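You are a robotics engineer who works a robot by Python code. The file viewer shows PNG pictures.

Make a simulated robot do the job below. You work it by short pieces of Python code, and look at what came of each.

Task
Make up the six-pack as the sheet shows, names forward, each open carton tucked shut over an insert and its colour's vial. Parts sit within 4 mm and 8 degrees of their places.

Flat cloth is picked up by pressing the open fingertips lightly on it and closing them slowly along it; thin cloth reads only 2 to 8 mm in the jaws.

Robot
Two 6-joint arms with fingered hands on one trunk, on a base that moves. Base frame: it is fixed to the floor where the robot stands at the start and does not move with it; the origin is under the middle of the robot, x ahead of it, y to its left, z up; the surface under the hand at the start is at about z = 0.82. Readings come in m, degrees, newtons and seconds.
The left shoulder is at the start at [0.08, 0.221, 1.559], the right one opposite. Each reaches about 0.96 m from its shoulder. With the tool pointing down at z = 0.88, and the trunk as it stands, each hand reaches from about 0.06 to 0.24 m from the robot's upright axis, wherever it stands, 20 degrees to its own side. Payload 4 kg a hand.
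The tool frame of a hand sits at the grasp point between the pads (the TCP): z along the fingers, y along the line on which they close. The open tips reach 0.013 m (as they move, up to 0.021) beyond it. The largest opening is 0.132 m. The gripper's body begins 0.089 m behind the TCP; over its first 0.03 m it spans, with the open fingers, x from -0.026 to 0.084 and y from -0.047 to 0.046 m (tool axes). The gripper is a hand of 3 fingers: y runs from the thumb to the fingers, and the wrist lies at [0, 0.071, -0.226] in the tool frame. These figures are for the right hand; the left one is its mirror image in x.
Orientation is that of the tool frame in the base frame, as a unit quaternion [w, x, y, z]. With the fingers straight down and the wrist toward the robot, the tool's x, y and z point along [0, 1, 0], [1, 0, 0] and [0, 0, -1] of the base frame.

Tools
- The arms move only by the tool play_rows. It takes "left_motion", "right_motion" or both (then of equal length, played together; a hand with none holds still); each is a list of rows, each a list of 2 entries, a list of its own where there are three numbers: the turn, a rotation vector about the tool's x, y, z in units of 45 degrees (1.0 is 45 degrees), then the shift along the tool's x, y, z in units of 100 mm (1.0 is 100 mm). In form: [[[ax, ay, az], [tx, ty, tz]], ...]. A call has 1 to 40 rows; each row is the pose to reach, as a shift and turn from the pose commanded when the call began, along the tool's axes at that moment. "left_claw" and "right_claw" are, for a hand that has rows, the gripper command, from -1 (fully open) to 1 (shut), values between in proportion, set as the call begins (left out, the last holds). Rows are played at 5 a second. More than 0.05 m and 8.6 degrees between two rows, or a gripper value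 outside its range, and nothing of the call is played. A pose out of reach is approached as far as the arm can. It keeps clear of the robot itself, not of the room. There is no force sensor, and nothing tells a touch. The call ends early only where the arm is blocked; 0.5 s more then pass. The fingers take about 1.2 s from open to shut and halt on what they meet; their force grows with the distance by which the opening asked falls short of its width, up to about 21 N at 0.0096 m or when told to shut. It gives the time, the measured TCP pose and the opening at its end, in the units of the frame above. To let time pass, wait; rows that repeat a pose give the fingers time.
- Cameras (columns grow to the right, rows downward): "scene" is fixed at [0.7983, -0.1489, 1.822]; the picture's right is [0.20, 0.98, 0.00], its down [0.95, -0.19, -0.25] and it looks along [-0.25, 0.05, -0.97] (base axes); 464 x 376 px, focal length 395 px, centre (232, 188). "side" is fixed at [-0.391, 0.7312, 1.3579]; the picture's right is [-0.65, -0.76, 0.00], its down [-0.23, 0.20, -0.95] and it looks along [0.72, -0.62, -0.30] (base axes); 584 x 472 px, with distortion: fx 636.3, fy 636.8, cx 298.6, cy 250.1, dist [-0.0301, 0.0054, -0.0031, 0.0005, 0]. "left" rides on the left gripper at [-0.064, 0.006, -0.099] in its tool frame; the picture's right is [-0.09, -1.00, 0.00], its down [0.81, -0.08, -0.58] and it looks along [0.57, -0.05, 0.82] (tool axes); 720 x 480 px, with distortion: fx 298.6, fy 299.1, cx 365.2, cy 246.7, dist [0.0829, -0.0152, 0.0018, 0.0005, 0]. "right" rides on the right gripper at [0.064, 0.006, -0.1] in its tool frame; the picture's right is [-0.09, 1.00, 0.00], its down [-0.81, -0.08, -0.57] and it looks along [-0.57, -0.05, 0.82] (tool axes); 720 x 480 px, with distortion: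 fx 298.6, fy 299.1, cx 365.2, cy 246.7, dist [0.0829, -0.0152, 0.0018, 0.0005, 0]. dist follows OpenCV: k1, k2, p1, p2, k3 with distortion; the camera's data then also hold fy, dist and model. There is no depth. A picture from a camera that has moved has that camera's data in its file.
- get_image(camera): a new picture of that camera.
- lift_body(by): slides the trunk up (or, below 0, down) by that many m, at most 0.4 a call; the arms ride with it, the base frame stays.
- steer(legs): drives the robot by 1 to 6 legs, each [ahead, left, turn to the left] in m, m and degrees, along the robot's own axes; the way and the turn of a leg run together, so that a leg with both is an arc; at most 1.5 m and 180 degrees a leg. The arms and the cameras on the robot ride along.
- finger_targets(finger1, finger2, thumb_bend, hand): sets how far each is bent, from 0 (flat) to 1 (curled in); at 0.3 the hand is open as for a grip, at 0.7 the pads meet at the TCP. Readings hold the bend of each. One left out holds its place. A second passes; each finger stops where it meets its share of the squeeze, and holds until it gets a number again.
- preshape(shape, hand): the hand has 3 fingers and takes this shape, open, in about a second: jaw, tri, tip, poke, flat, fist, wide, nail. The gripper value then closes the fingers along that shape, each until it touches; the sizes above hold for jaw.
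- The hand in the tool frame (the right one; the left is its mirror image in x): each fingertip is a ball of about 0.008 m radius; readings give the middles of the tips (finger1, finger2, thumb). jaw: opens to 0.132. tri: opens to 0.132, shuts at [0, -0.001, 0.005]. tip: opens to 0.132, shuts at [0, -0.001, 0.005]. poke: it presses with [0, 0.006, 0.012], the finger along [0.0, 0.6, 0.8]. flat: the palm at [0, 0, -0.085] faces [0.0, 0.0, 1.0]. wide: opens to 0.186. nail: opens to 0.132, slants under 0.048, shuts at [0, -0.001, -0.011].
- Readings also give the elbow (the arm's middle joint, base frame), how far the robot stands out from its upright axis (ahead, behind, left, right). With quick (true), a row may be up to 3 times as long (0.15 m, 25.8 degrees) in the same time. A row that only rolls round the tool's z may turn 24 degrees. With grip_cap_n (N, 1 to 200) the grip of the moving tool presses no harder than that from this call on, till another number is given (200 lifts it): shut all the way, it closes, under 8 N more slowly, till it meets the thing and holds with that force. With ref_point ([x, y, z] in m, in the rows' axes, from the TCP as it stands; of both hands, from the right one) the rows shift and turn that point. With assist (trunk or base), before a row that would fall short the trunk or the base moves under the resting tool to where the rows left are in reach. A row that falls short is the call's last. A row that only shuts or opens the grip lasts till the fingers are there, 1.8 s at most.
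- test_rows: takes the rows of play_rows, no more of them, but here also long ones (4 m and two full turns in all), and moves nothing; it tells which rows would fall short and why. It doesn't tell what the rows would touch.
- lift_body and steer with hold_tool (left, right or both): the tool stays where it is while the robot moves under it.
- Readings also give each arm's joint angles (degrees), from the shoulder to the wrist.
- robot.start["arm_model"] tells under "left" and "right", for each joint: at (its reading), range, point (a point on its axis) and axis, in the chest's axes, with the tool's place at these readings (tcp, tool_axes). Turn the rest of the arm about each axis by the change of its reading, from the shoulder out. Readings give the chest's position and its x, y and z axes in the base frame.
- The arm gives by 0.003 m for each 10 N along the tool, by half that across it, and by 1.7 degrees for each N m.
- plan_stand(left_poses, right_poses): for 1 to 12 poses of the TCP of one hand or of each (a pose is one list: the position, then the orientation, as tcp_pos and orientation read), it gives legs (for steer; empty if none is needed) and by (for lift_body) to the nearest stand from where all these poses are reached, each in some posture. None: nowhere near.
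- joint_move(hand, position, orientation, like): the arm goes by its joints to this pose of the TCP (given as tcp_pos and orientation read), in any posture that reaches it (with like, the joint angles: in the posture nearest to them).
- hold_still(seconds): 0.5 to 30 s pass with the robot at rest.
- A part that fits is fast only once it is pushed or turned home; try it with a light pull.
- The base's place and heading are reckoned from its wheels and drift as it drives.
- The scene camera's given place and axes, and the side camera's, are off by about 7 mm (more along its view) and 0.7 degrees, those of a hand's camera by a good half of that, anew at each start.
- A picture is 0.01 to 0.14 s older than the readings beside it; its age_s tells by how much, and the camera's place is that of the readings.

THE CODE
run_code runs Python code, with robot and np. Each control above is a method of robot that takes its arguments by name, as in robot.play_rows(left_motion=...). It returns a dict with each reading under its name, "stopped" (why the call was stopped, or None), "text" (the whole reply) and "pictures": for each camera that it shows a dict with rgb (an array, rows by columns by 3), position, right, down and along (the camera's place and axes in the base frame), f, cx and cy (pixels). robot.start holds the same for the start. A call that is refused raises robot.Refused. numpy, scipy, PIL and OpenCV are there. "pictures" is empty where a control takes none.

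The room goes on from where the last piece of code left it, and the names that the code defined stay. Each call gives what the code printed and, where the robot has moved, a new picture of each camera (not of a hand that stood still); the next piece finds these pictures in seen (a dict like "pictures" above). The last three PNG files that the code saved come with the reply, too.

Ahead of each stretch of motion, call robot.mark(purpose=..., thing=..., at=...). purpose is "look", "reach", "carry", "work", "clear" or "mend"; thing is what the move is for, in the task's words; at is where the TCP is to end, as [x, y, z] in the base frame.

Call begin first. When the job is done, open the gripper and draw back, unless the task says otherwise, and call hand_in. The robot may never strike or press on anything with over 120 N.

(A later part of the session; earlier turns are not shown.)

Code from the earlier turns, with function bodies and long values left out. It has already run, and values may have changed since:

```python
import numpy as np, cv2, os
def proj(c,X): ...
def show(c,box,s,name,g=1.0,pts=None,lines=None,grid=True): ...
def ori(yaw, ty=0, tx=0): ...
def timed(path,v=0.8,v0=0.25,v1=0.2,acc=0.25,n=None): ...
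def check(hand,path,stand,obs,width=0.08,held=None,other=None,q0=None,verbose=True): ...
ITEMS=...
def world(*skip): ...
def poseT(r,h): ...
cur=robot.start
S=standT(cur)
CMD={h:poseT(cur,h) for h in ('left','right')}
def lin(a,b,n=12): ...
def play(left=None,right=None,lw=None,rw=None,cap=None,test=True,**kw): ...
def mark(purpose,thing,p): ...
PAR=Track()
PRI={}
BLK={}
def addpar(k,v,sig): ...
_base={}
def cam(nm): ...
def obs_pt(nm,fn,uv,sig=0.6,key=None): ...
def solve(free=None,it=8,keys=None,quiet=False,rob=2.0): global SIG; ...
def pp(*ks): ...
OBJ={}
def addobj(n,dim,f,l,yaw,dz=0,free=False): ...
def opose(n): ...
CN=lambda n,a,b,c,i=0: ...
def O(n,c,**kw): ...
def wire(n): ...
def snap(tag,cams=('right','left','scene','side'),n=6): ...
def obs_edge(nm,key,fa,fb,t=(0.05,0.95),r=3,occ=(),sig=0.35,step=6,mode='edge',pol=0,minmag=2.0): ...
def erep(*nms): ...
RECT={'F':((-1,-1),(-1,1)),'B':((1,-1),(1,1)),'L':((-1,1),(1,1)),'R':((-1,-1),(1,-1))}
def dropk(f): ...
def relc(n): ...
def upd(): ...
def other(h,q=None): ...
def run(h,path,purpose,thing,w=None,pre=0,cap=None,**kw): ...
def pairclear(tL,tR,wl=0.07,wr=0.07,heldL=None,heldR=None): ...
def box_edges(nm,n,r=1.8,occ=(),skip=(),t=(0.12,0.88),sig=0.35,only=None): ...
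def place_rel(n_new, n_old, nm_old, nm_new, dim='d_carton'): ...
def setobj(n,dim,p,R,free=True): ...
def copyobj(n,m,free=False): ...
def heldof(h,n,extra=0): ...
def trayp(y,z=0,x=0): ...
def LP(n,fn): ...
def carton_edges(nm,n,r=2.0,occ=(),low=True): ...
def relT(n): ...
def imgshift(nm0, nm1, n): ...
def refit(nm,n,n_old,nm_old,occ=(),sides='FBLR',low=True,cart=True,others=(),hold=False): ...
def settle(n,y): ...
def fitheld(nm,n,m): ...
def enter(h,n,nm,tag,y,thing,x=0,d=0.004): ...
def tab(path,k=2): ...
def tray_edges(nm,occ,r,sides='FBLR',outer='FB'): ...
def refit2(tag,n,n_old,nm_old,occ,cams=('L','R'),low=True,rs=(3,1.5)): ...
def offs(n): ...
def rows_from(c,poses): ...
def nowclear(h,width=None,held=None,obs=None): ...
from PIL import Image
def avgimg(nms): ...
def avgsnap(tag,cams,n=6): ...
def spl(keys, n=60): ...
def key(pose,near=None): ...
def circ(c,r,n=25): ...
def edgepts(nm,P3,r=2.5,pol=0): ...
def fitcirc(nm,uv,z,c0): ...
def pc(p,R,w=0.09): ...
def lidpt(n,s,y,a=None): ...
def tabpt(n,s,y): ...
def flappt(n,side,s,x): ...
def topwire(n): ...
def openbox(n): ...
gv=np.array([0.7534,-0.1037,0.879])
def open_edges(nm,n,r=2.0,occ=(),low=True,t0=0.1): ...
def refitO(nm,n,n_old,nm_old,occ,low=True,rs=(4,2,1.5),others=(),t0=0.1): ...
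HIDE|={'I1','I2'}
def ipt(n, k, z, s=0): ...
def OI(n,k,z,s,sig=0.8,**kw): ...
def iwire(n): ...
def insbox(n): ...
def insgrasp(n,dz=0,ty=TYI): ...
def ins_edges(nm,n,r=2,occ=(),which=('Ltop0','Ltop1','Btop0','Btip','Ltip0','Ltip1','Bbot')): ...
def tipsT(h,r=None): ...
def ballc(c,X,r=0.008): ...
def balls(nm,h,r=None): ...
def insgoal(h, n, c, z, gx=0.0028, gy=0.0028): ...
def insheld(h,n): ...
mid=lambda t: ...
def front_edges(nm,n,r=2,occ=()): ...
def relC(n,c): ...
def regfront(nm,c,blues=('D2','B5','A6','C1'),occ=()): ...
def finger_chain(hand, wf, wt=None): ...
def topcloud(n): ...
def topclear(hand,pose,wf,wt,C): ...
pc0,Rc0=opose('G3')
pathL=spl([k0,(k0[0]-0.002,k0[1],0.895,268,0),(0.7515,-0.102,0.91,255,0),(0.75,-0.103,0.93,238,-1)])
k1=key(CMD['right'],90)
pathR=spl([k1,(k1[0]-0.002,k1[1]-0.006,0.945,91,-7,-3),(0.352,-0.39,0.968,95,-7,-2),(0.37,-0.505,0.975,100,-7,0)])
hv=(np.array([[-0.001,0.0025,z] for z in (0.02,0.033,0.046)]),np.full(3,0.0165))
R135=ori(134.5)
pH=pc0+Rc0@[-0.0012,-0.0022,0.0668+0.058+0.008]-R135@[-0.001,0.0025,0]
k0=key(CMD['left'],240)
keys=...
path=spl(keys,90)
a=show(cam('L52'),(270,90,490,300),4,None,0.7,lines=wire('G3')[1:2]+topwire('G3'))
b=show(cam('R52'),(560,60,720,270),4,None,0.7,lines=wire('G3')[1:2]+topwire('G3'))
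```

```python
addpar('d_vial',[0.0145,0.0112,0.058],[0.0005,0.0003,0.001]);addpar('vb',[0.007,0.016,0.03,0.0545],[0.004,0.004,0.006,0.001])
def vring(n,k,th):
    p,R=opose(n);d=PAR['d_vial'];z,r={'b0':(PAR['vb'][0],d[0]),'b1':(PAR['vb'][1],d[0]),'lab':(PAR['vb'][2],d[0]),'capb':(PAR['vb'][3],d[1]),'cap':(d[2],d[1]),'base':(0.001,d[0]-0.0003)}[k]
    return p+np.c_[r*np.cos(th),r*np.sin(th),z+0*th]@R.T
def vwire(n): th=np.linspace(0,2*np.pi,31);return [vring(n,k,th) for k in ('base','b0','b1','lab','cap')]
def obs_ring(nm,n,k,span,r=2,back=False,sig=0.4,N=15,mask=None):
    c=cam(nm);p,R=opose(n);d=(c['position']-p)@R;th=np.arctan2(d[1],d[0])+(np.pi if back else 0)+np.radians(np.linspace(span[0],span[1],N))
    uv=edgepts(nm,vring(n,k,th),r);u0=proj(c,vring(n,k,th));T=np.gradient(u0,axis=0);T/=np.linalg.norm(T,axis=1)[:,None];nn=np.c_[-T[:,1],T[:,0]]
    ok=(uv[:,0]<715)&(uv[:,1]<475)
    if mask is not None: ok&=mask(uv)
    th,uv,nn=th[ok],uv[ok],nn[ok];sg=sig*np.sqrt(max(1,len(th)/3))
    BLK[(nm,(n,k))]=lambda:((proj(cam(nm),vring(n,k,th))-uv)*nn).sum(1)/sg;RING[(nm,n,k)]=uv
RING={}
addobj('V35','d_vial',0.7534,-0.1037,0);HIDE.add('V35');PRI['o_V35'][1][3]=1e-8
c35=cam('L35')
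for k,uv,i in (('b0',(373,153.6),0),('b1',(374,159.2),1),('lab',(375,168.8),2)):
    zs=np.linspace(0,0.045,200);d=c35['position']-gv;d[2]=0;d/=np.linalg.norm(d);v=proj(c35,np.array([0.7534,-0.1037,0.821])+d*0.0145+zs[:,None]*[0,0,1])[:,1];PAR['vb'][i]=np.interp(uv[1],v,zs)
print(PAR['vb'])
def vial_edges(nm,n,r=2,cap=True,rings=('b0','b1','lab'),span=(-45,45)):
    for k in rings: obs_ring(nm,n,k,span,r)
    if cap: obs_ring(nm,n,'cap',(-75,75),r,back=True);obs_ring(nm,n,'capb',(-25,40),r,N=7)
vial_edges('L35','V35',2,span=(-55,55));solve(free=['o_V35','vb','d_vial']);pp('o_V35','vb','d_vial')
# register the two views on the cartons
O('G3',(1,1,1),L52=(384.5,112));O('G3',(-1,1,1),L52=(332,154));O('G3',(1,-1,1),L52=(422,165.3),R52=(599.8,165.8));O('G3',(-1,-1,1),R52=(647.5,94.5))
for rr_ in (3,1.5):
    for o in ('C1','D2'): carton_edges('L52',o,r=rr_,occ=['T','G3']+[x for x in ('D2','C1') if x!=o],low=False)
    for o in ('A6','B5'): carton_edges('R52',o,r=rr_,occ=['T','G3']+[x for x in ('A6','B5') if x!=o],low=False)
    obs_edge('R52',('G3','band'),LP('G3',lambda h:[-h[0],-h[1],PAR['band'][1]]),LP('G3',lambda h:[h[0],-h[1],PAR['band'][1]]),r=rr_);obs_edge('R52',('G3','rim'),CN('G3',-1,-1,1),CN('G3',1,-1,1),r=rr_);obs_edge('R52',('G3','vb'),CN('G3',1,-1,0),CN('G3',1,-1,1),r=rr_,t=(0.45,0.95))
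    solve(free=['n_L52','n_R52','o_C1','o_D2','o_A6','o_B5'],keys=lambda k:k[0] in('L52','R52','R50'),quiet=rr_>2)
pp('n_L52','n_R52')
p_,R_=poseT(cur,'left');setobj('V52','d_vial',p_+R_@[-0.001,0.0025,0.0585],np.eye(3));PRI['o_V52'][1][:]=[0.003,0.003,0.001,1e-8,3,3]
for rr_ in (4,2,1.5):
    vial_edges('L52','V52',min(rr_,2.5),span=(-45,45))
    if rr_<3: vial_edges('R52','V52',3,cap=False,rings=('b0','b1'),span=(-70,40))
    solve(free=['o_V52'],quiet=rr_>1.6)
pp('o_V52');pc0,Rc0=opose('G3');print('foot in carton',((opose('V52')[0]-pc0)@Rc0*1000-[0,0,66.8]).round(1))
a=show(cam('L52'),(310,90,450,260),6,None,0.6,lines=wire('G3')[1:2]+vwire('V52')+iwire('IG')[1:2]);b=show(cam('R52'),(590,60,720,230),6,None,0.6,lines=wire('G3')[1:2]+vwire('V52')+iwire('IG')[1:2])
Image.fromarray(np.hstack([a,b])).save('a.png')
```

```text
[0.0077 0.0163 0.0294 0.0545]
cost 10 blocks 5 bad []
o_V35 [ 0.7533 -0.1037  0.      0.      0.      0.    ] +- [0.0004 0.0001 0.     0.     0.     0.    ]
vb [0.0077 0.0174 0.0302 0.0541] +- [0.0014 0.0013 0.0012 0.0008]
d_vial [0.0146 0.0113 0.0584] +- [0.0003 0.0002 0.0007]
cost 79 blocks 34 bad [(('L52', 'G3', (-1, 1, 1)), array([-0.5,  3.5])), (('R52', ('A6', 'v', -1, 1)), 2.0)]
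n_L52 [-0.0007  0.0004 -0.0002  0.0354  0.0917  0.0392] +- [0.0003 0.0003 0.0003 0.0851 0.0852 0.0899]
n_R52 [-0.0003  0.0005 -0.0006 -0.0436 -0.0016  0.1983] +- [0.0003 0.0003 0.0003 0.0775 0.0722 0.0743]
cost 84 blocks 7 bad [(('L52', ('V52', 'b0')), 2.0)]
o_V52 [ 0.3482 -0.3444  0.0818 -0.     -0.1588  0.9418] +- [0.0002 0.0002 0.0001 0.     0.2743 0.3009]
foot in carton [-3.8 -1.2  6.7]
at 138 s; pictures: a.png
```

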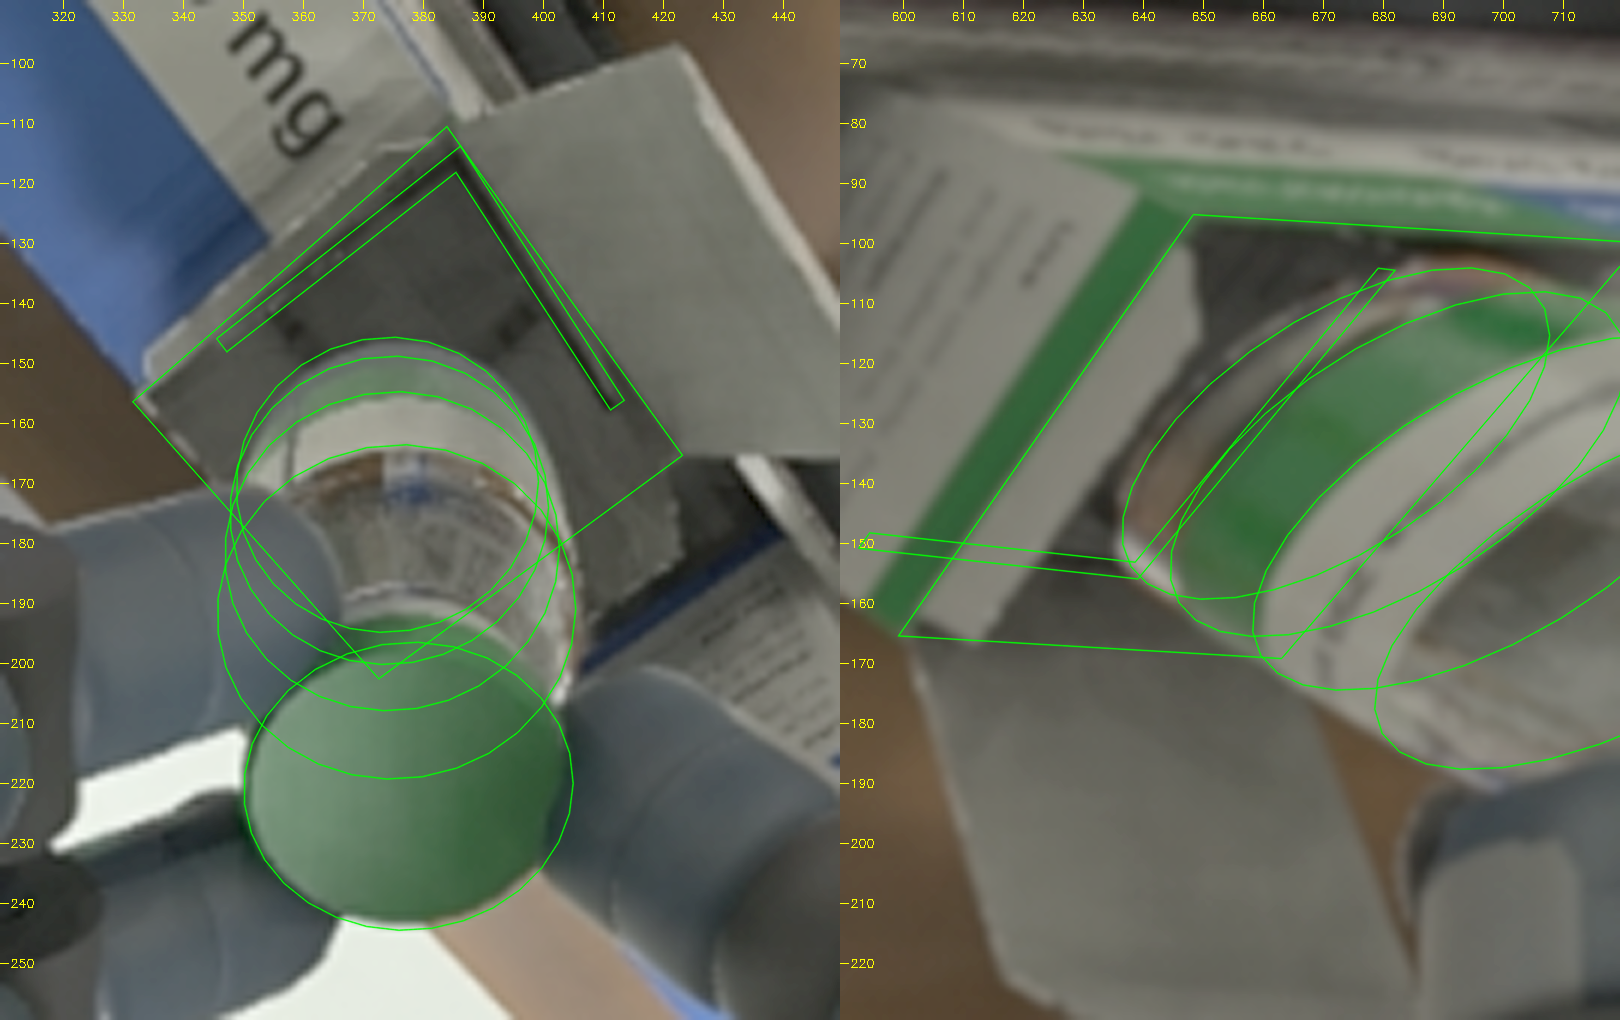

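```python
def showg(nm,box,s,name,lo,hi,lines=None,n=16):
    c=dict(cam(nm));im=np.clip((c['rgb'].astype(float)-lo)*255/(hi-lo),0,255).astype(np.uint8);c['rgb']=im;return show(c,box,s,name,1,lines=lines)
a=showg('L52',(325,100,435,200),7,None,10,90);b=showg('L52',(325,100,435,200),7,None,10,90,lines=iwire('IG')+wire('G3')[1:2])
Image.fromarray(np.hstack([a,b])).save('a.png')
showg('R51',(590,70,720,200),7,'b.png',10,130,lines=iwire('IG')[1:2])
```

```text
at 138 s; pictures: a.png, b.png
```

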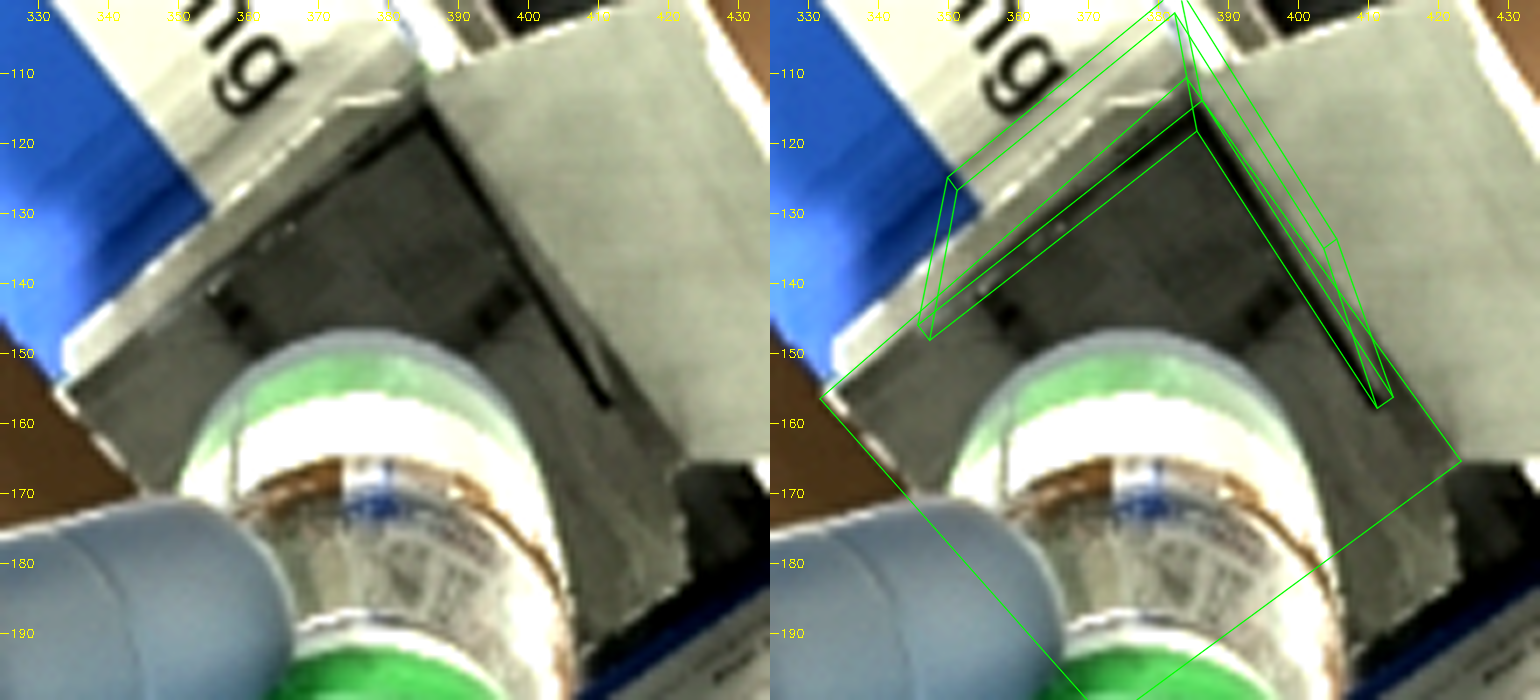

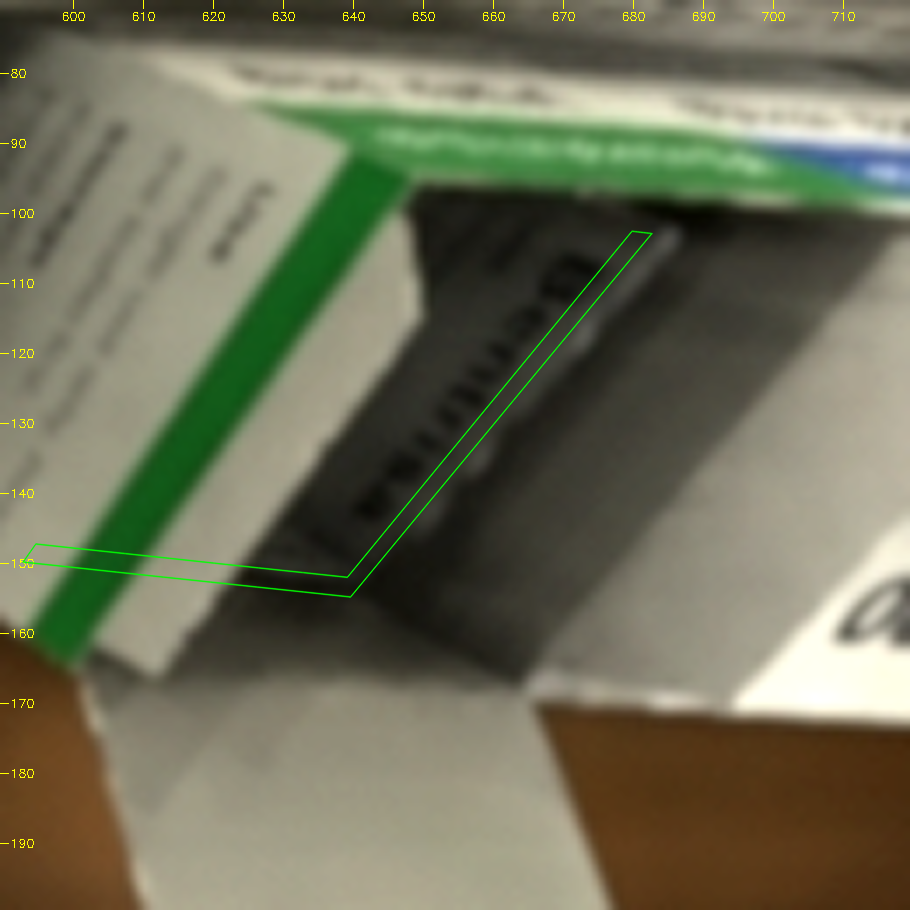

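```python
PAR['o_V52'][:2]+=[0.0003,-0.0004];PAR['o_V52'][4:]*=0.5
def vialgoal(h,n,c,x,y,z):
    p,R=opose(c);po,Ro=opose(n);return (CMD[h][0]+(p+R@[x,y,0.0668+z]-po),CMD[h][1])
g1=vialgoal('left','V52','G3',-0.0012,-0.0015,0.003);g2=vialgoal('left','V52','G3',-0.0013,-0.0017,-0.008)
mark('carry','green vial',g2[0]-[0,0,0.03])
play(left=[g1,g1]+lin(g1,g2,4)[1:])
snap(53,('left','right'))
def regvial(tag,n,n_old,nm_old,c,lb,rb,useR=True,rings=('b0','b1','lab')):
    L='L'+str(tag);R_='R'+str(tag)
    for rr_ in (3,1.5):
        for o in lb: carton_edges(L,o,r=rr_,occ=['T',c]+[x for x in lb if x!=o],low=False)
        obs_edge(L,(c,'front'),CN(c,-1,-1,1),CN(c,-1,1,1),r=rr_,t=(0.75,0.98),step=3)
        for o in rb: carton_edges(R_,o,r=rr_,occ=['T',c]+[x for x in rb if x!=o],low=False)
        obs_edge(R_,(c,'band'),LP(c,lambda h:[-h[0],-h[1],PAR['band'][1]]),LP(c,lambda h:[h[0],-h[1],PAR['band'][1]]),r=rr_);obs_edge(R_,(c,'rim'),CN(c,-1,-1,1),CN(c,1,-1,1),r=rr_);obs_edge(R_,(c,'vb'),CN(c,1,-1,0),CN(c,1,-1,1),r=rr_,t=(0.45,0.95))
        solve(free=['n_'+L,'n_'+R_],keys=lambda k:k[0] in(L,R_),quiet=rr_>2)
    place_rel(n,n_old,nm_old,L,'d_vial');p,R=opose(c);print('foot in carton (same hold)',((opose(n)[0]-p)@R*1000-[0,0,66.8]).round(1))
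regvial(53,'V53','V52','L52','G3',('C1','D2'),('A6','B5'))
a=show(cam('L53'),(310,90,450,260),6,None,0.6,lines=wire('G3')[1:2]+vwire('V53'));b=show(cam('R53'),(590,60,720,230),6,None,0.6,lines=wire('G3')[1:2]+vwire('V53'))
Image.fromarray(np.hstack([a,b])).save('a.png')
```

```text
t 139.1 stopped None stand [  0.0668  -0.2351 -23.8      1.5587]
  left [ 0.3523 -0.3498  0.945 ] err mm [-1.8 -1.7 -2.3] deg [0.23 0.04 0.25] w 0.0118 q [ -48.   -21.1  113.4  -20.2  -57.2 -147.7]
  right [ 0.372  -0.5061  0.9754] err mm [ 2.  -1.1  0.4] deg [0.16 0.14 0.  ] w 0.0107 q [-30.  -14.7 113.3 -39.3 -88.7 -94.1]
cost 44 blocks 17 bad [(('R53', ('A6', 'v', -1, 1)), 2.3)]
foot in carton (same hold) [ 1.5 -3.2 -7.6]
at 139 s; pictures: scene, left, side, a.png
```

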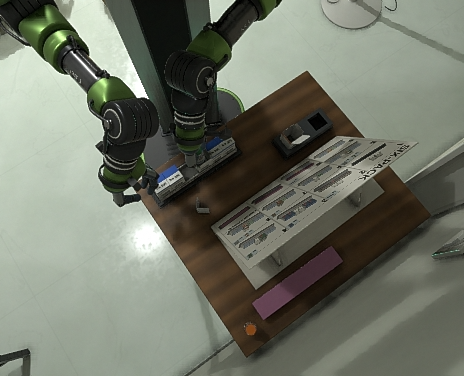

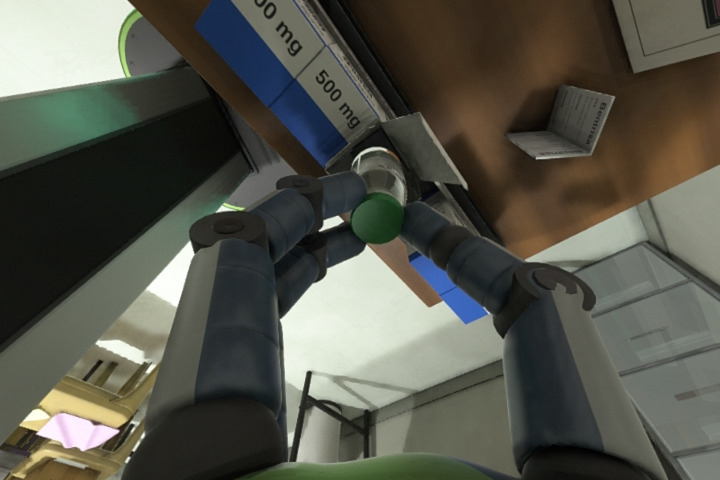

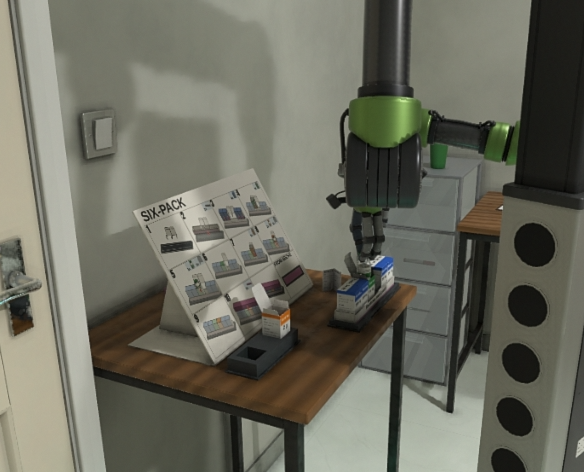

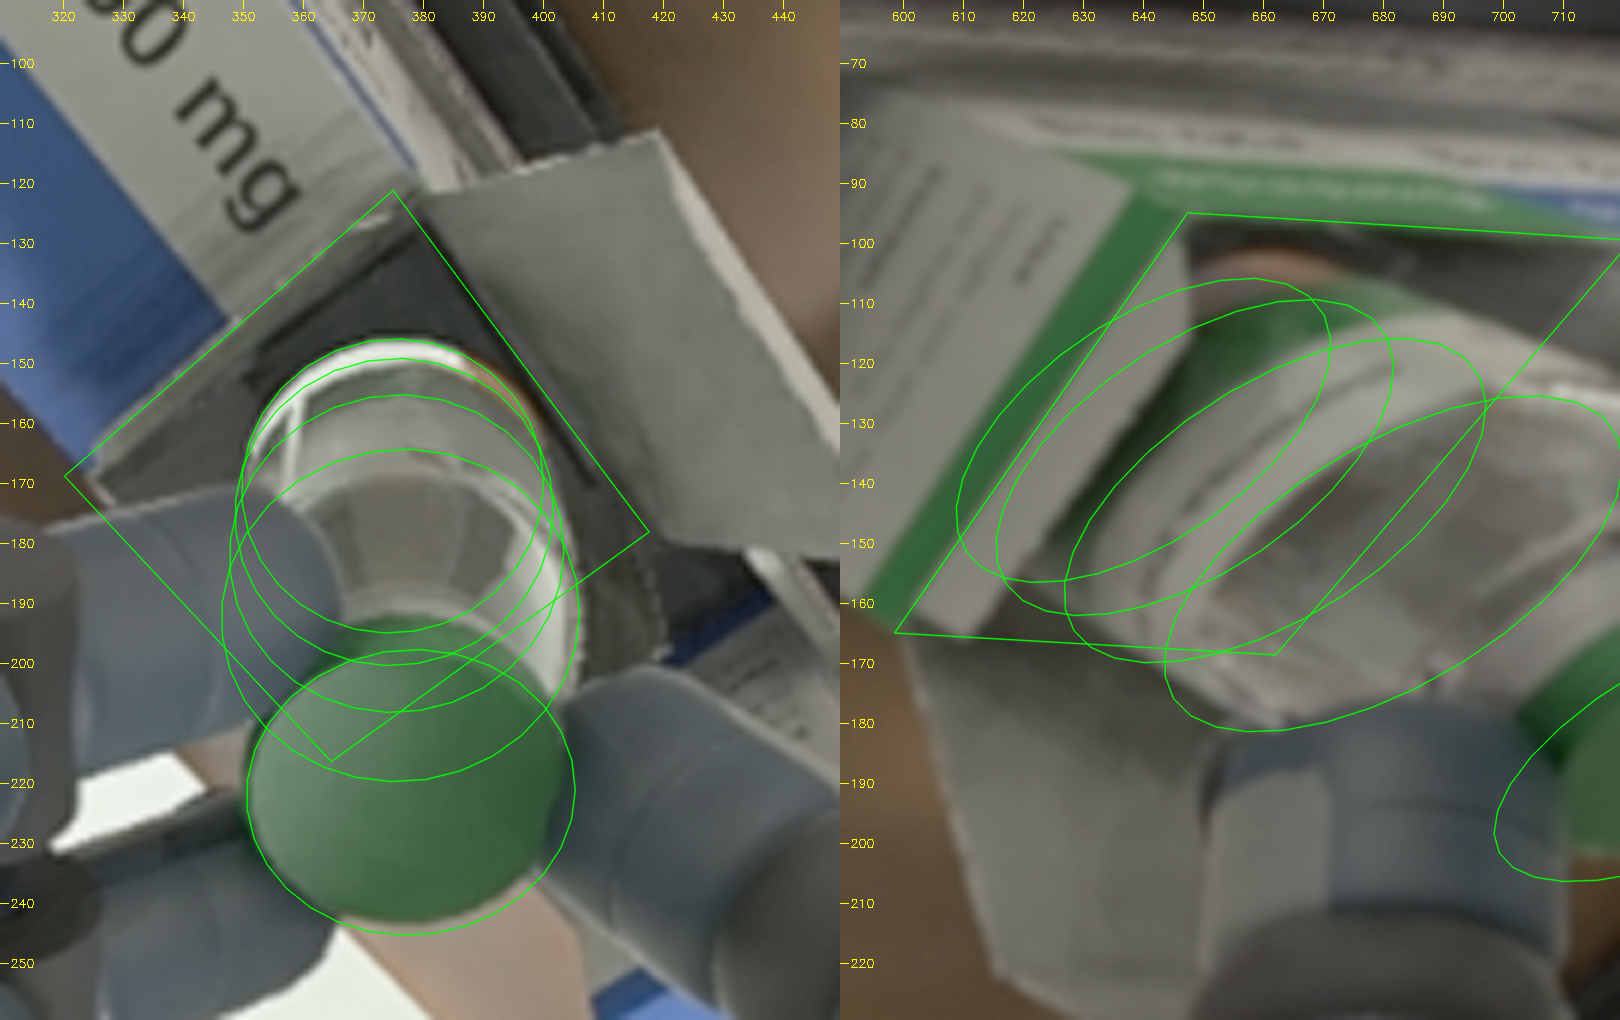

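```python
def rectify(nm,n,half,res=0.0002,z=None):
    p,R=opose(n);g=np.arange(-half,half+1e-9,res);X,Y=np.meshgrid(g,g,indexing='ij');z=PAR[OBJ[n]][2] if z is None else z
    W=p+np.c_[X.ravel(),Y.ravel(),np.full(X.size,z)]@R.T;c=cam(nm);uv=proj(c,W).astype(np.float32).reshape(len(g),len(g),2)
    im=cv2.remap(c['rgb'].astype(np.float32).mean(2),uv[...,0],uv[...,1],cv2.INTER_CUBIC,borderValue=0);return im,g
# master texture from C1 in L31
copyobj('Ct','C1m',True);PRI['o_Ct'][1][2:]=[0.002,5,0.1,0.1]
for rr_ in (3,1.5):
    for s_ in 'FBLR':
        (a,b),(c,d)=RECT[s_];obs_edge('L31',('Ct',s_),CN('Ct',a,b,1),CN('Ct',c,d,1),r=rr_,t=(0.1,0.9))
    solve(free=['o_Ct'],quiet=True)
erep('L31');TEX,gT=rectify('L31','Ct',0.019);Image.fromarray(np.clip(TEX*1.3,0,255).astype(np.uint8)[::-1,::-1]).resize((764,764)).save('b.png')
PATCH=[(0.0085,0.0085),(0.0085,-0.0075)]
def textfix(nm,n,rng=0.005,thr=0.75,sig=0.35):
    im,g=rectify(nm,n,0.019+rng);k=int(round(rng/0.0002));out=[]
    c=cam(nm);p,R=opose(n);mmpp=np.linalg.norm(p+[0,0,0.067]-c['position'])/c['f']
    T=cv2.GaussianBlur(TEX,(0,0),max(0.5,mmpp/0.0002*0.6))
    for j,(x,y) in enumerate(PATCH):
        i0=int(round((x+0.019)/0.0002));j0=int(round((y+0.019)/0.0002));a,b=38,40
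        t=T[i0-a:i0+a+1,j0-b:j0+b+1];s=im[i0-a:i0+a+1+2*k,j0-b:j0+b+1+2*k]
        hp=lambda z:z-cv2.GaussianBlur(z,(0,0),12)
        m=cv2.matchTemplate(hp(s),hp(t),cv2.TM_CCOEFF_NORMED);ii,jj=np.unravel_index(m.argmax(),m.shape);BLK.pop((nm,(n,'txt',j)),None)
        if m.max()<thr or min(ii,jj)==0 or max(ii,jj)==2*k: continue
        sub=lambda u,v,w:0.5*(u-w)/(u-2*v+w)
        dx=(ii-k+sub(*m[ii-1:ii+2,jj]))*0.0002;dy=(jj-k+sub(*m[ii,jj-1:jj+2]))*0.0002
        uv=proj(c,p+R@[x+dx,y+dy,0.0675])[0];obs_pt(nm,LP(n,lambda h,x=x,y=y:[x,y,h[2]]),uv,sig,key=(nm,(n,'txt',j)));out.append((n,j,round(float(m.max()),2),round(dx*1000,1),round(dy*1000,1)))
    return out
BLUES=('C1','D2','B5','A6')
dropk(lambda k:k[0] in('L53','R53'))
for nm in ('R42','R43','R47','R48','R49','R50','R51','L52','R52','L53','R53','L32'):
    print(nm,[x for o in BLUES for x in textfix(nm,o)])
```

```text
('L31', ('D31', 'tx', -1)) 12 -0.03 0.29; ('L31', ('D31', 'ty', -1)) 12 0.00 0.08; ('L31', ('D31', 'tx', 1)) 12 -0.03 0.11; ('L31', ('D31', 'lab')) 12 0.06 0.11; ('L31', ('T', 'F', 1, None)) 15 0.08 0.17; ('L31', ('T', 'B', 1, None)) 13 -0.01 0.12; ('L31', ('T', 'F', 1, 'wall')) 10 -0.17 0.54; ('L31', ('T', 'B', 1, 'wall')) 10 0.29 0.22; ('L31', ('C1m', 'tx', -1)) 16 0.02 0.35; ('L31', ('C1m', 'ty', -1)) 14 -0.12 0.13; ('L31', ('C1m', 'tx', 1)) 16 -0.14 0.06; ('L31', ('C1m', 'ty', 1)) 8 -0.02 0.90; ('L31', ('C1m', 'lab')) 16 0.17 0.09; ('L31', ('Ct', 'F')) 16 0.39 0.32; ('L31', ('Ct', 'B')) 17 -0.37 0.16; ('L31', ('Ct', 'L')) 17 -0.37 0.52; ('L31', ('Ct', 'R')) 14 0.42 0.15; 
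R42 [('C1', 1, 0.78, np.float64(0.2), np.float64(-1.4)), ('D2', 0, 0.81, np.float64(0.1), np.float64(-1.2))]
R43 [('C1', 1, 0.77, np.float64(0.1), np.float64(-1.0)), ('D2', 0, 0.8, np.float64(0.1), np.float64(-0.9))]
R47 [('C1', 0, 0.87, np.float64(-1.0), np.float64(-1.2)), ('C1', 1, 0.91, np.float64(-0.8), np.float64(-1.2)), ('D2', 0, 0.8, np.float64(-0.8), np.float64(-1.0)), ('B5', 0, 0.87, np.float64(-0.6), np.float64(-0.3)), ('B5', 1, 0.91, np.float64(-0.6), np.float64(-0.3)), ('A6', 0, 0.89, np.float64(-0.6), np.float64(0.2)), ('A6', 1, 0.92, np.float64(-0.5), np.float64(0.2))]
R48 [('C1', 0, 0.86, np.float64(0.1), np.float64(-0.4)), ('C1', 1, 0.87, np.float64(0.2), np.float64(-0.5)), ('B5', 0, 0.88, np.float64(0.6), np.float64(-0.7)), ('B5', 1, 0.91, np.float64(0.7), np.float64(-0.7)), ('A6', 0, 0.89, np.float64(0.6), np.float64(-0.4)), ('A6', 1, 0.92, np.float64(0.8), np.float64(-0.4))]
R49 [('C1', 0, 0.88, np.float64(0.0), np.float64(0.2)), ('C1', 1, 0.81, np.float64(0.1), np.float64(0.2)), ('B5', 0, 0.88, np.float64(0.6), np.float64(0.1)), ('B5', 1, 0.92, np.float64(0.6), np.float64(0.0)), ('A6', 0, 0.89, np.float64(0.6), np.float64(0.2)), ('A6', 1, 0.9, np.float64(0.8), np.float64(0.1))]
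R50 [('C1', 0, 0.88, np.float64(0.0), np.float64(0.2)), ('B5', 0, 0.88, np.float64(0.1), np.float64(0.2)), ('B5', 1, 0.91, np.float64(0.1), np.float64(0.1)), ('A6', 0, 0.9, np.float64(0.1), np.float64(0.4)), ('A6', 1, 0.79, np.float64(0.2), np.float64(0.3))]
R51 [('B5', 0, 0.87, np.float64(0.2), np.float64(0.0)), ('B5', 1, 0.91, np.float64(0.3), np.float64(0.0)), ('A6', 0, 0.87, np.float64(0.2), np.float64(0.4)), ('A6', 1, 0.91, np.float64(0.2), np.float64(0.4))]
L52 [('C1', 1, 0.93, np.float64(0.8), np.float64(0.2)), ('D2', 0, 0.94, np.float64(0.9), np.float64(0.5)), ('D2', 1, 0.91, np.float64(1.0), np.float64(0.5))]
R52 [('B5', 0, 0.87, np.float64(0.0), np.float64(-0.1)), ('B5', 1, 0.91, np.float64(0.1), np.float64(-0.2)), ('A6', 0, 0.86, np.float64(0.1), np.float64(0.1)), ('A6', 1, 0.91, np.float64(0.2), np.float64(0.1))]
L53 [('C1', 1, 0.95, np.float64(1.7), np.float64(-0.9)), ('D2', 0, 0.95, np.float64(1.7), np.float64(-0.8)), ('D2', 1, 0.93, np.float64(1.8), np.float64(-0.9))]
R53 [('B5', 0, 0.87, np.float64(0.1), np.float64(0.1)), ('B5', 1, 0.92, np.float64(0.2), np.float64(0.0)), ('A6', 0, 0.87, np.float64(0.1), np.float64(0.2)), ('A6', 1, 0.91, np.float64(0.2), np.float64(0.1))]
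L32 [('C1', 0, 0.95, np.float64(0.1), np.float64(0.7)), ('C1', 1, 0.95, np.float64(0.3), np.float64(0.7)), ('D2', 0, 0.94, np.float64(0.2), np.float64(0.9)), ('D2', 1, 0.95, np.float64(0.3), np.float64(0.8)), ('B5', 0, 0.9, np.float64(0.2), np.float64(0.5)), ('B5', 1, 0.9, np.float64(0.2), np.float64(0.3))]
at 139 s; pictures: b.png
```

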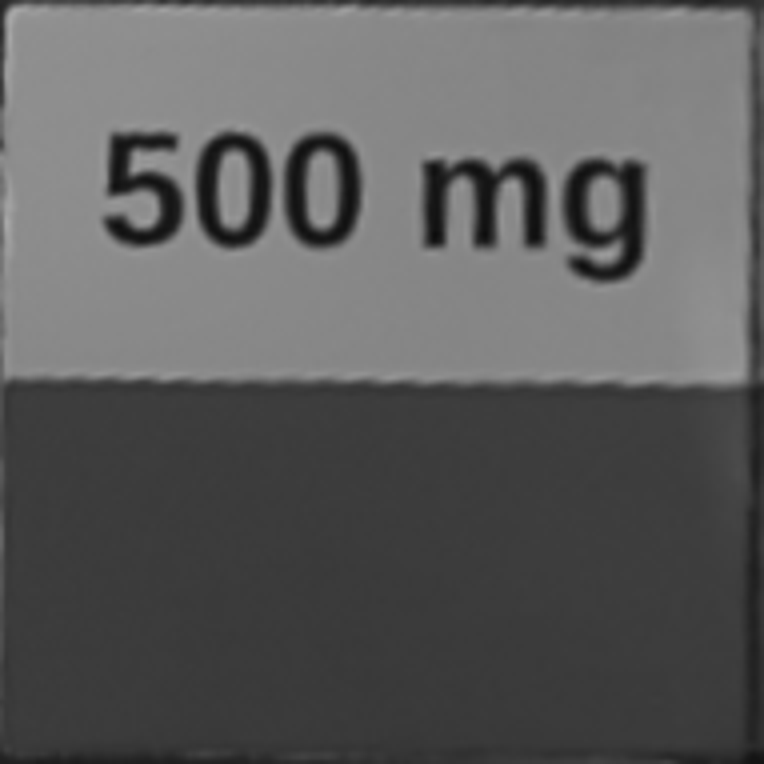

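```python
NM=('R42','R43','R47','R48','R49','R50','R51','L52','R52','L53','R53','L32')
dropk(lambda k:k[0] in NM and isinstance(k[1],tuple) and k[1][0] in BLUES and k[1][1]!='txt')
BLK.pop(('L52','G3',(-1,1,1)))
for nm in NM: PRI['n_'+nm][1][:3]=0.0008
O('G3',(1,1,1),L53=(380,122.3));O('G3',(1,-1,1),L53=(421.5,179.5));O('G3',(-1,1,1),L53=(323.5,167),L52=(332,155.5))
FREE=['n_'+n for n in NM]+['o_'+b for b in BLUES]+['o_G3']
solve(free=FREE,keys=lambda k:k[0] in NM and not(isinstance(k[1],tuple) and k[1][0] in('V52',)) and k[1] not in('I1','I2','IG') and not (k[0]=='R43' and k[1][0]=='G3'))
for n in ('C1','D2','G3','B5','A6'): print(n,(offs(n)*1000).round(1),PAR['o_'+n][3].round(2))
def reg(nm,blues=BLUES,quiet=False):
    PRI['n_'+nm][1][:3]=0.0008
    for it in range(2):
        o_=[x for o in blues for x in textfix(nm,o)]
        if o_: solve(free=['n_'+nm],keys=lambda k:k[0]==nm and isinstance(k[1],tuple) and k[1][1:2]==('txt',),quiet=True)
    if not quiet: print(nm,len(o_),'fixes, rest mm',np.abs([x[3:] for x in o_]).max() if o_ else None,(PAR['n_'+nm]*[1e3,1e3,1e3,1,1,1]).round(2))
place_rel('V53','V52','L52','L53','d_vial');PRI['o_V53'][1][:]=[0.003,0.003,0.001,1e-8,1,1]
for rr_ in (3,1.5):
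    vial_edges('L53','V53',rr_,rings=('base','b1'),span=(-45,45));obs_ring('R53','V53','b1',(-80,30),rr_+1);obs_ring('R53','V53','base',(-110,-60),rr_+1,N=6)
    solve(free=['o_V53'],quiet=rr_>1.6)
pp('o_V53');pc0,Rc0=opose('G3');print('foot in carton',((opose('V53')[0]-pc0)@Rc0*1000-[0,0,66.8]).round(1))
a=show(cam('L53'),(310,90,450,260),6,None,0.6,lines=wire('G3')[1:2]+vwire('V53'));b=show(cam('R53'),(590,60,720,230),6,None,0.6,lines=wire('G3')[1:2]+vwire('V53'))
Image.fromarray(np.hstack([a,b])).save('a.png')
```

```text
cost 83 blocks 81 bad [(('L52', 'G3', (1, 1, 1)), array([ 0.5, -3.1])), (('L53', 'G3', (-1, 1, 1)), array([0.3, 3.1]))]
C1 [ 0.1 96.7  3. ] -0.39
D2 [ 0.7 58.8  3. ] -0.36
G3 [ 0.2 20.8  3. ] -0.69
B5 [  0.  -60.    3.1] -0.2
A6 [ -0.6 -98.1   3.1] -0.47
cost 43 blocks 6 bad [(('R53', ('V53', 'base')), 2.1)]
o_V53 [ 0.3518 -0.3462  0.0669 -0.0909 -1.1062  0.8728] +- [0.0001 0.0001 0.0001 0.     0.1989 0.1937]
foot in carton [-0.3 -2.2 -8.2]
at 139 s; pictures: a.png
```

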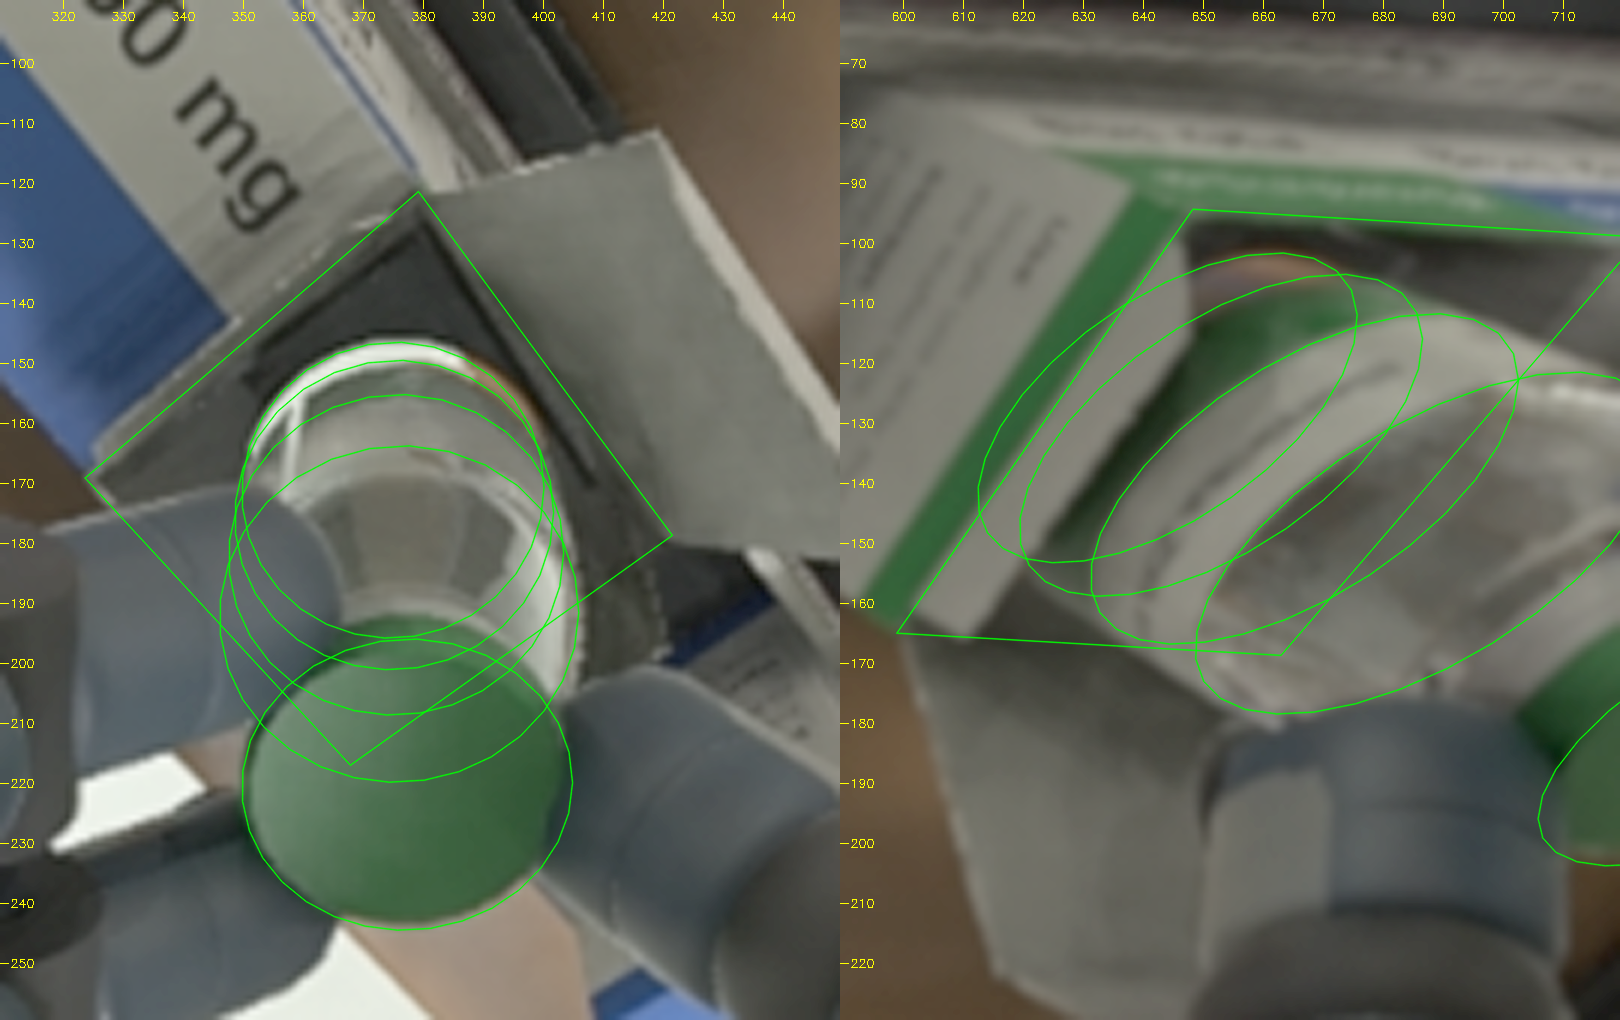

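```python
g1=vialgoal('left','V53','G3',-0.0016,-0.0020,-0.011);g2=vialgoal('left','V53','G3',-0.0016,-0.0020,-0.021)
play(left=[g1]+lin(g1,g2,4)[1:])
snap(54,('left','right'));reg('L54');reg('R54')
place_rel('V54','V53','L53','L54','d_vial');print('foot in carton',((opose('V54')[0]-pc0)@Rc0*1000-[0,0,66.8]).round(1))
a=show(cam('L54'),(310,90,450,260),6,None,0.6,lines=wire('G3')[1:2]+vwire('V54'));b=show(cam('R54'),(590,60,720,230),6,None,0.6,lines=wire('G3')[1:2]+vwire('V54'))
Image.fromarray(np.hstack([a,b])).save('a.png')
```

```text
t 140.3 stopped None stand [  0.0668  -0.2351 -23.8      1.5587]
  left [ 0.3536 -0.3485  0.9327] err mm [ 0.9 -0.6 -1.8] deg [ 0.13 -0.09  0.25] w 0.0118 q [ -48.3  -21.1  111.3  -20.9  -55.4 -146.4]
  right [ 0.372  -0.5061  0.9754] err mm [ 2.  -1.1  0.4] deg [0.16 0.14 0.  ] w 0.0107 q [-30.  -14.7 113.3 -39.3 -88.7 -94.1]
L54 3 fixes, rest mm 0.0 [-1.06  0.75  0.63  0.04  0.03  0.02]
R54 4 fixes, rest mm 0.0 [-0.28 -0.11  0.08 -0.    0.02  0.  ]
foot in carton [ -2.   -1.6 -20.5]
at 140 s; pictures: scene, left, side, a.png
```

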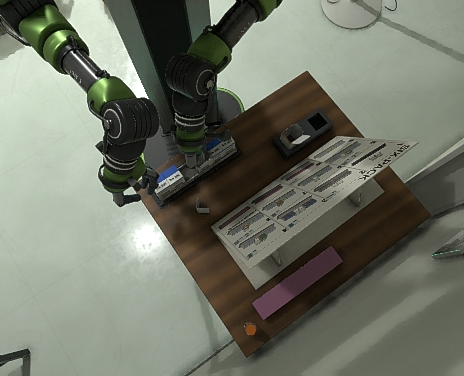

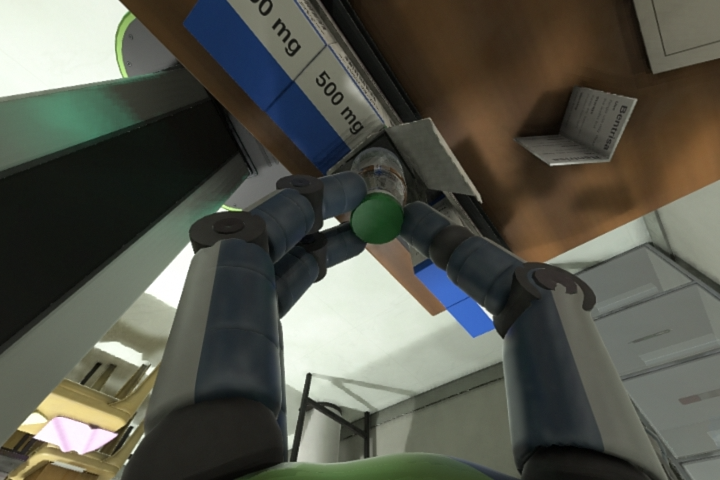

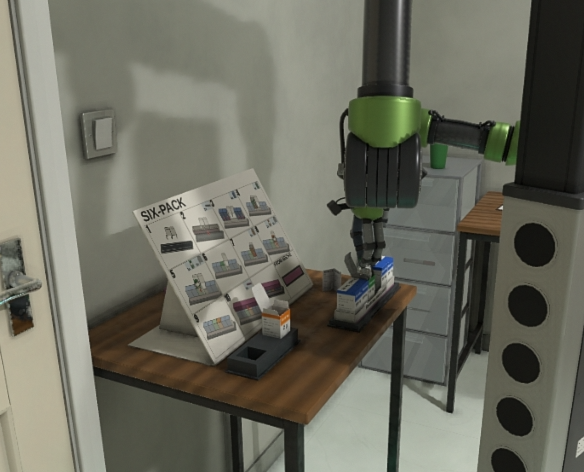

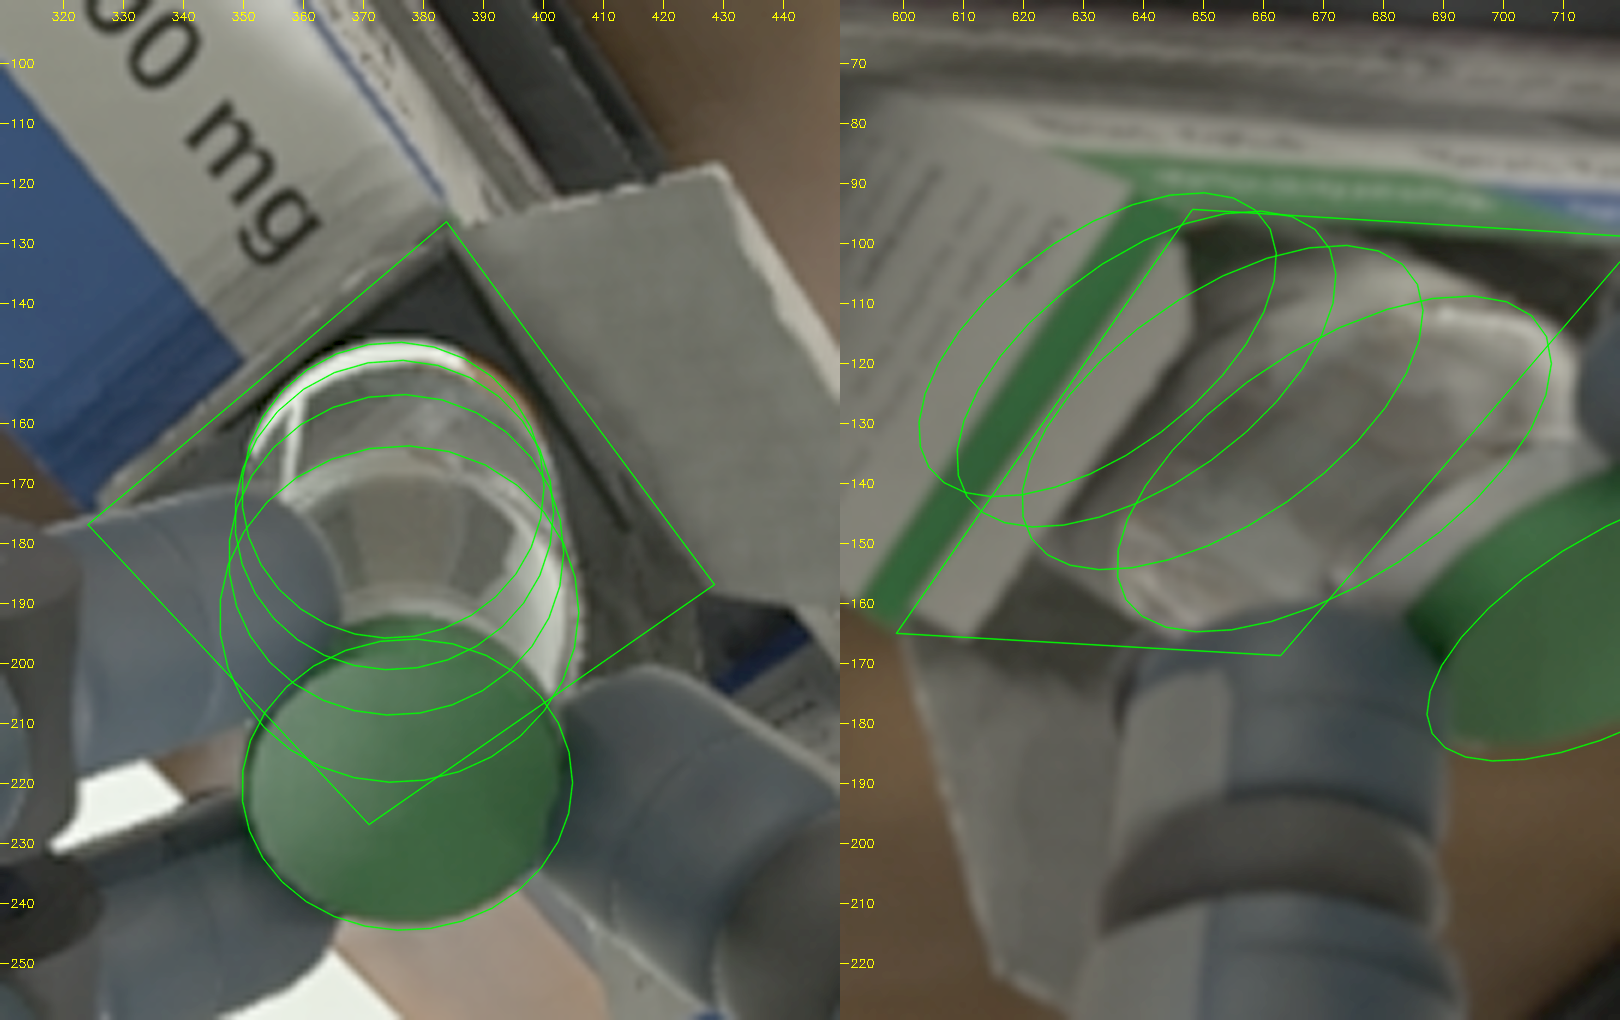

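```python
g2=vialgoal('left','V54','G3',-0.0014,-0.0020,-0.038)
C=topcloud('G3');e=poseT(cur,'left')[0]-CMD['left'][0]+cam('L54')['position']-_base['L54'][1]-PAR['c_left'][:3]@_base['L54'][0]
print(e,topclear('left',(g2[0]+e,g2[1]),0.0155,0.014,C),topclear('left',(g2[0]+e,g2[1]),0.0185,0.018,C))
play(left=lin(CMD['left'],g2,5)[1:])
snap(55,('left','right'));reg('L55');reg('R55')
place_rel('V55','V54','L54','L55','d_vial');print('foot in carton',((opose('V55')[0]-pc0)@Rc0*1000-[0,0,66.8]).round(1))
a=show(cam('L55'),(310,90,450,260),6,None,0.6,lines=topwire('G3')+vwire('V55'));b=show(cam('R55'),(590,60,720,230),6,None,0.6,lines=topwire('G3')+vwire('V55'))
Image.fromarray(np.hstack([a,b])).save('a.png')
```

```text
[-0.0005 -0.0007 -0.0019] {'lid': 3.8, 'tab': 5.2, 'fL': 1.2, 'fR': 0.1, 'rim': 5.9} {'lid': 3.3, 'tab': 5.2, 'fL': -0.5, 'fR': -2.1, 'rim': 6.1}
t 141.4 stopped None stand [  0.0668  -0.2351 -23.8      1.5587]
  left [ 0.3533 -0.3487  0.9151] err mm [ 0.1 -0.3 -1.9] deg [0.23 0.04 0.25] w 0.0118 q [ -48.2  -20.6  107.9  -21.5  -52.8 -145.3]
  right [ 0.372  -0.5061  0.9754] err mm [ 2.  -1.1  0.4] deg [0.16 0.14 0.  ] w 0.0107 q [-30.  -14.7 113.3 -39.3 -88.7 -94.1]
L55 3 fixes, rest mm 0.0 [-0.54  1.01  0.23  0.03  0.02  0.01]
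R55 4 fixes, rest mm 0.0 [-0.26 -0.06  0.12 -0.    0.02  0.  ]
foot in carton [ -1.3  -2.6 -38.3]
at 141 s; pictures: scene, left, side, a.png
```

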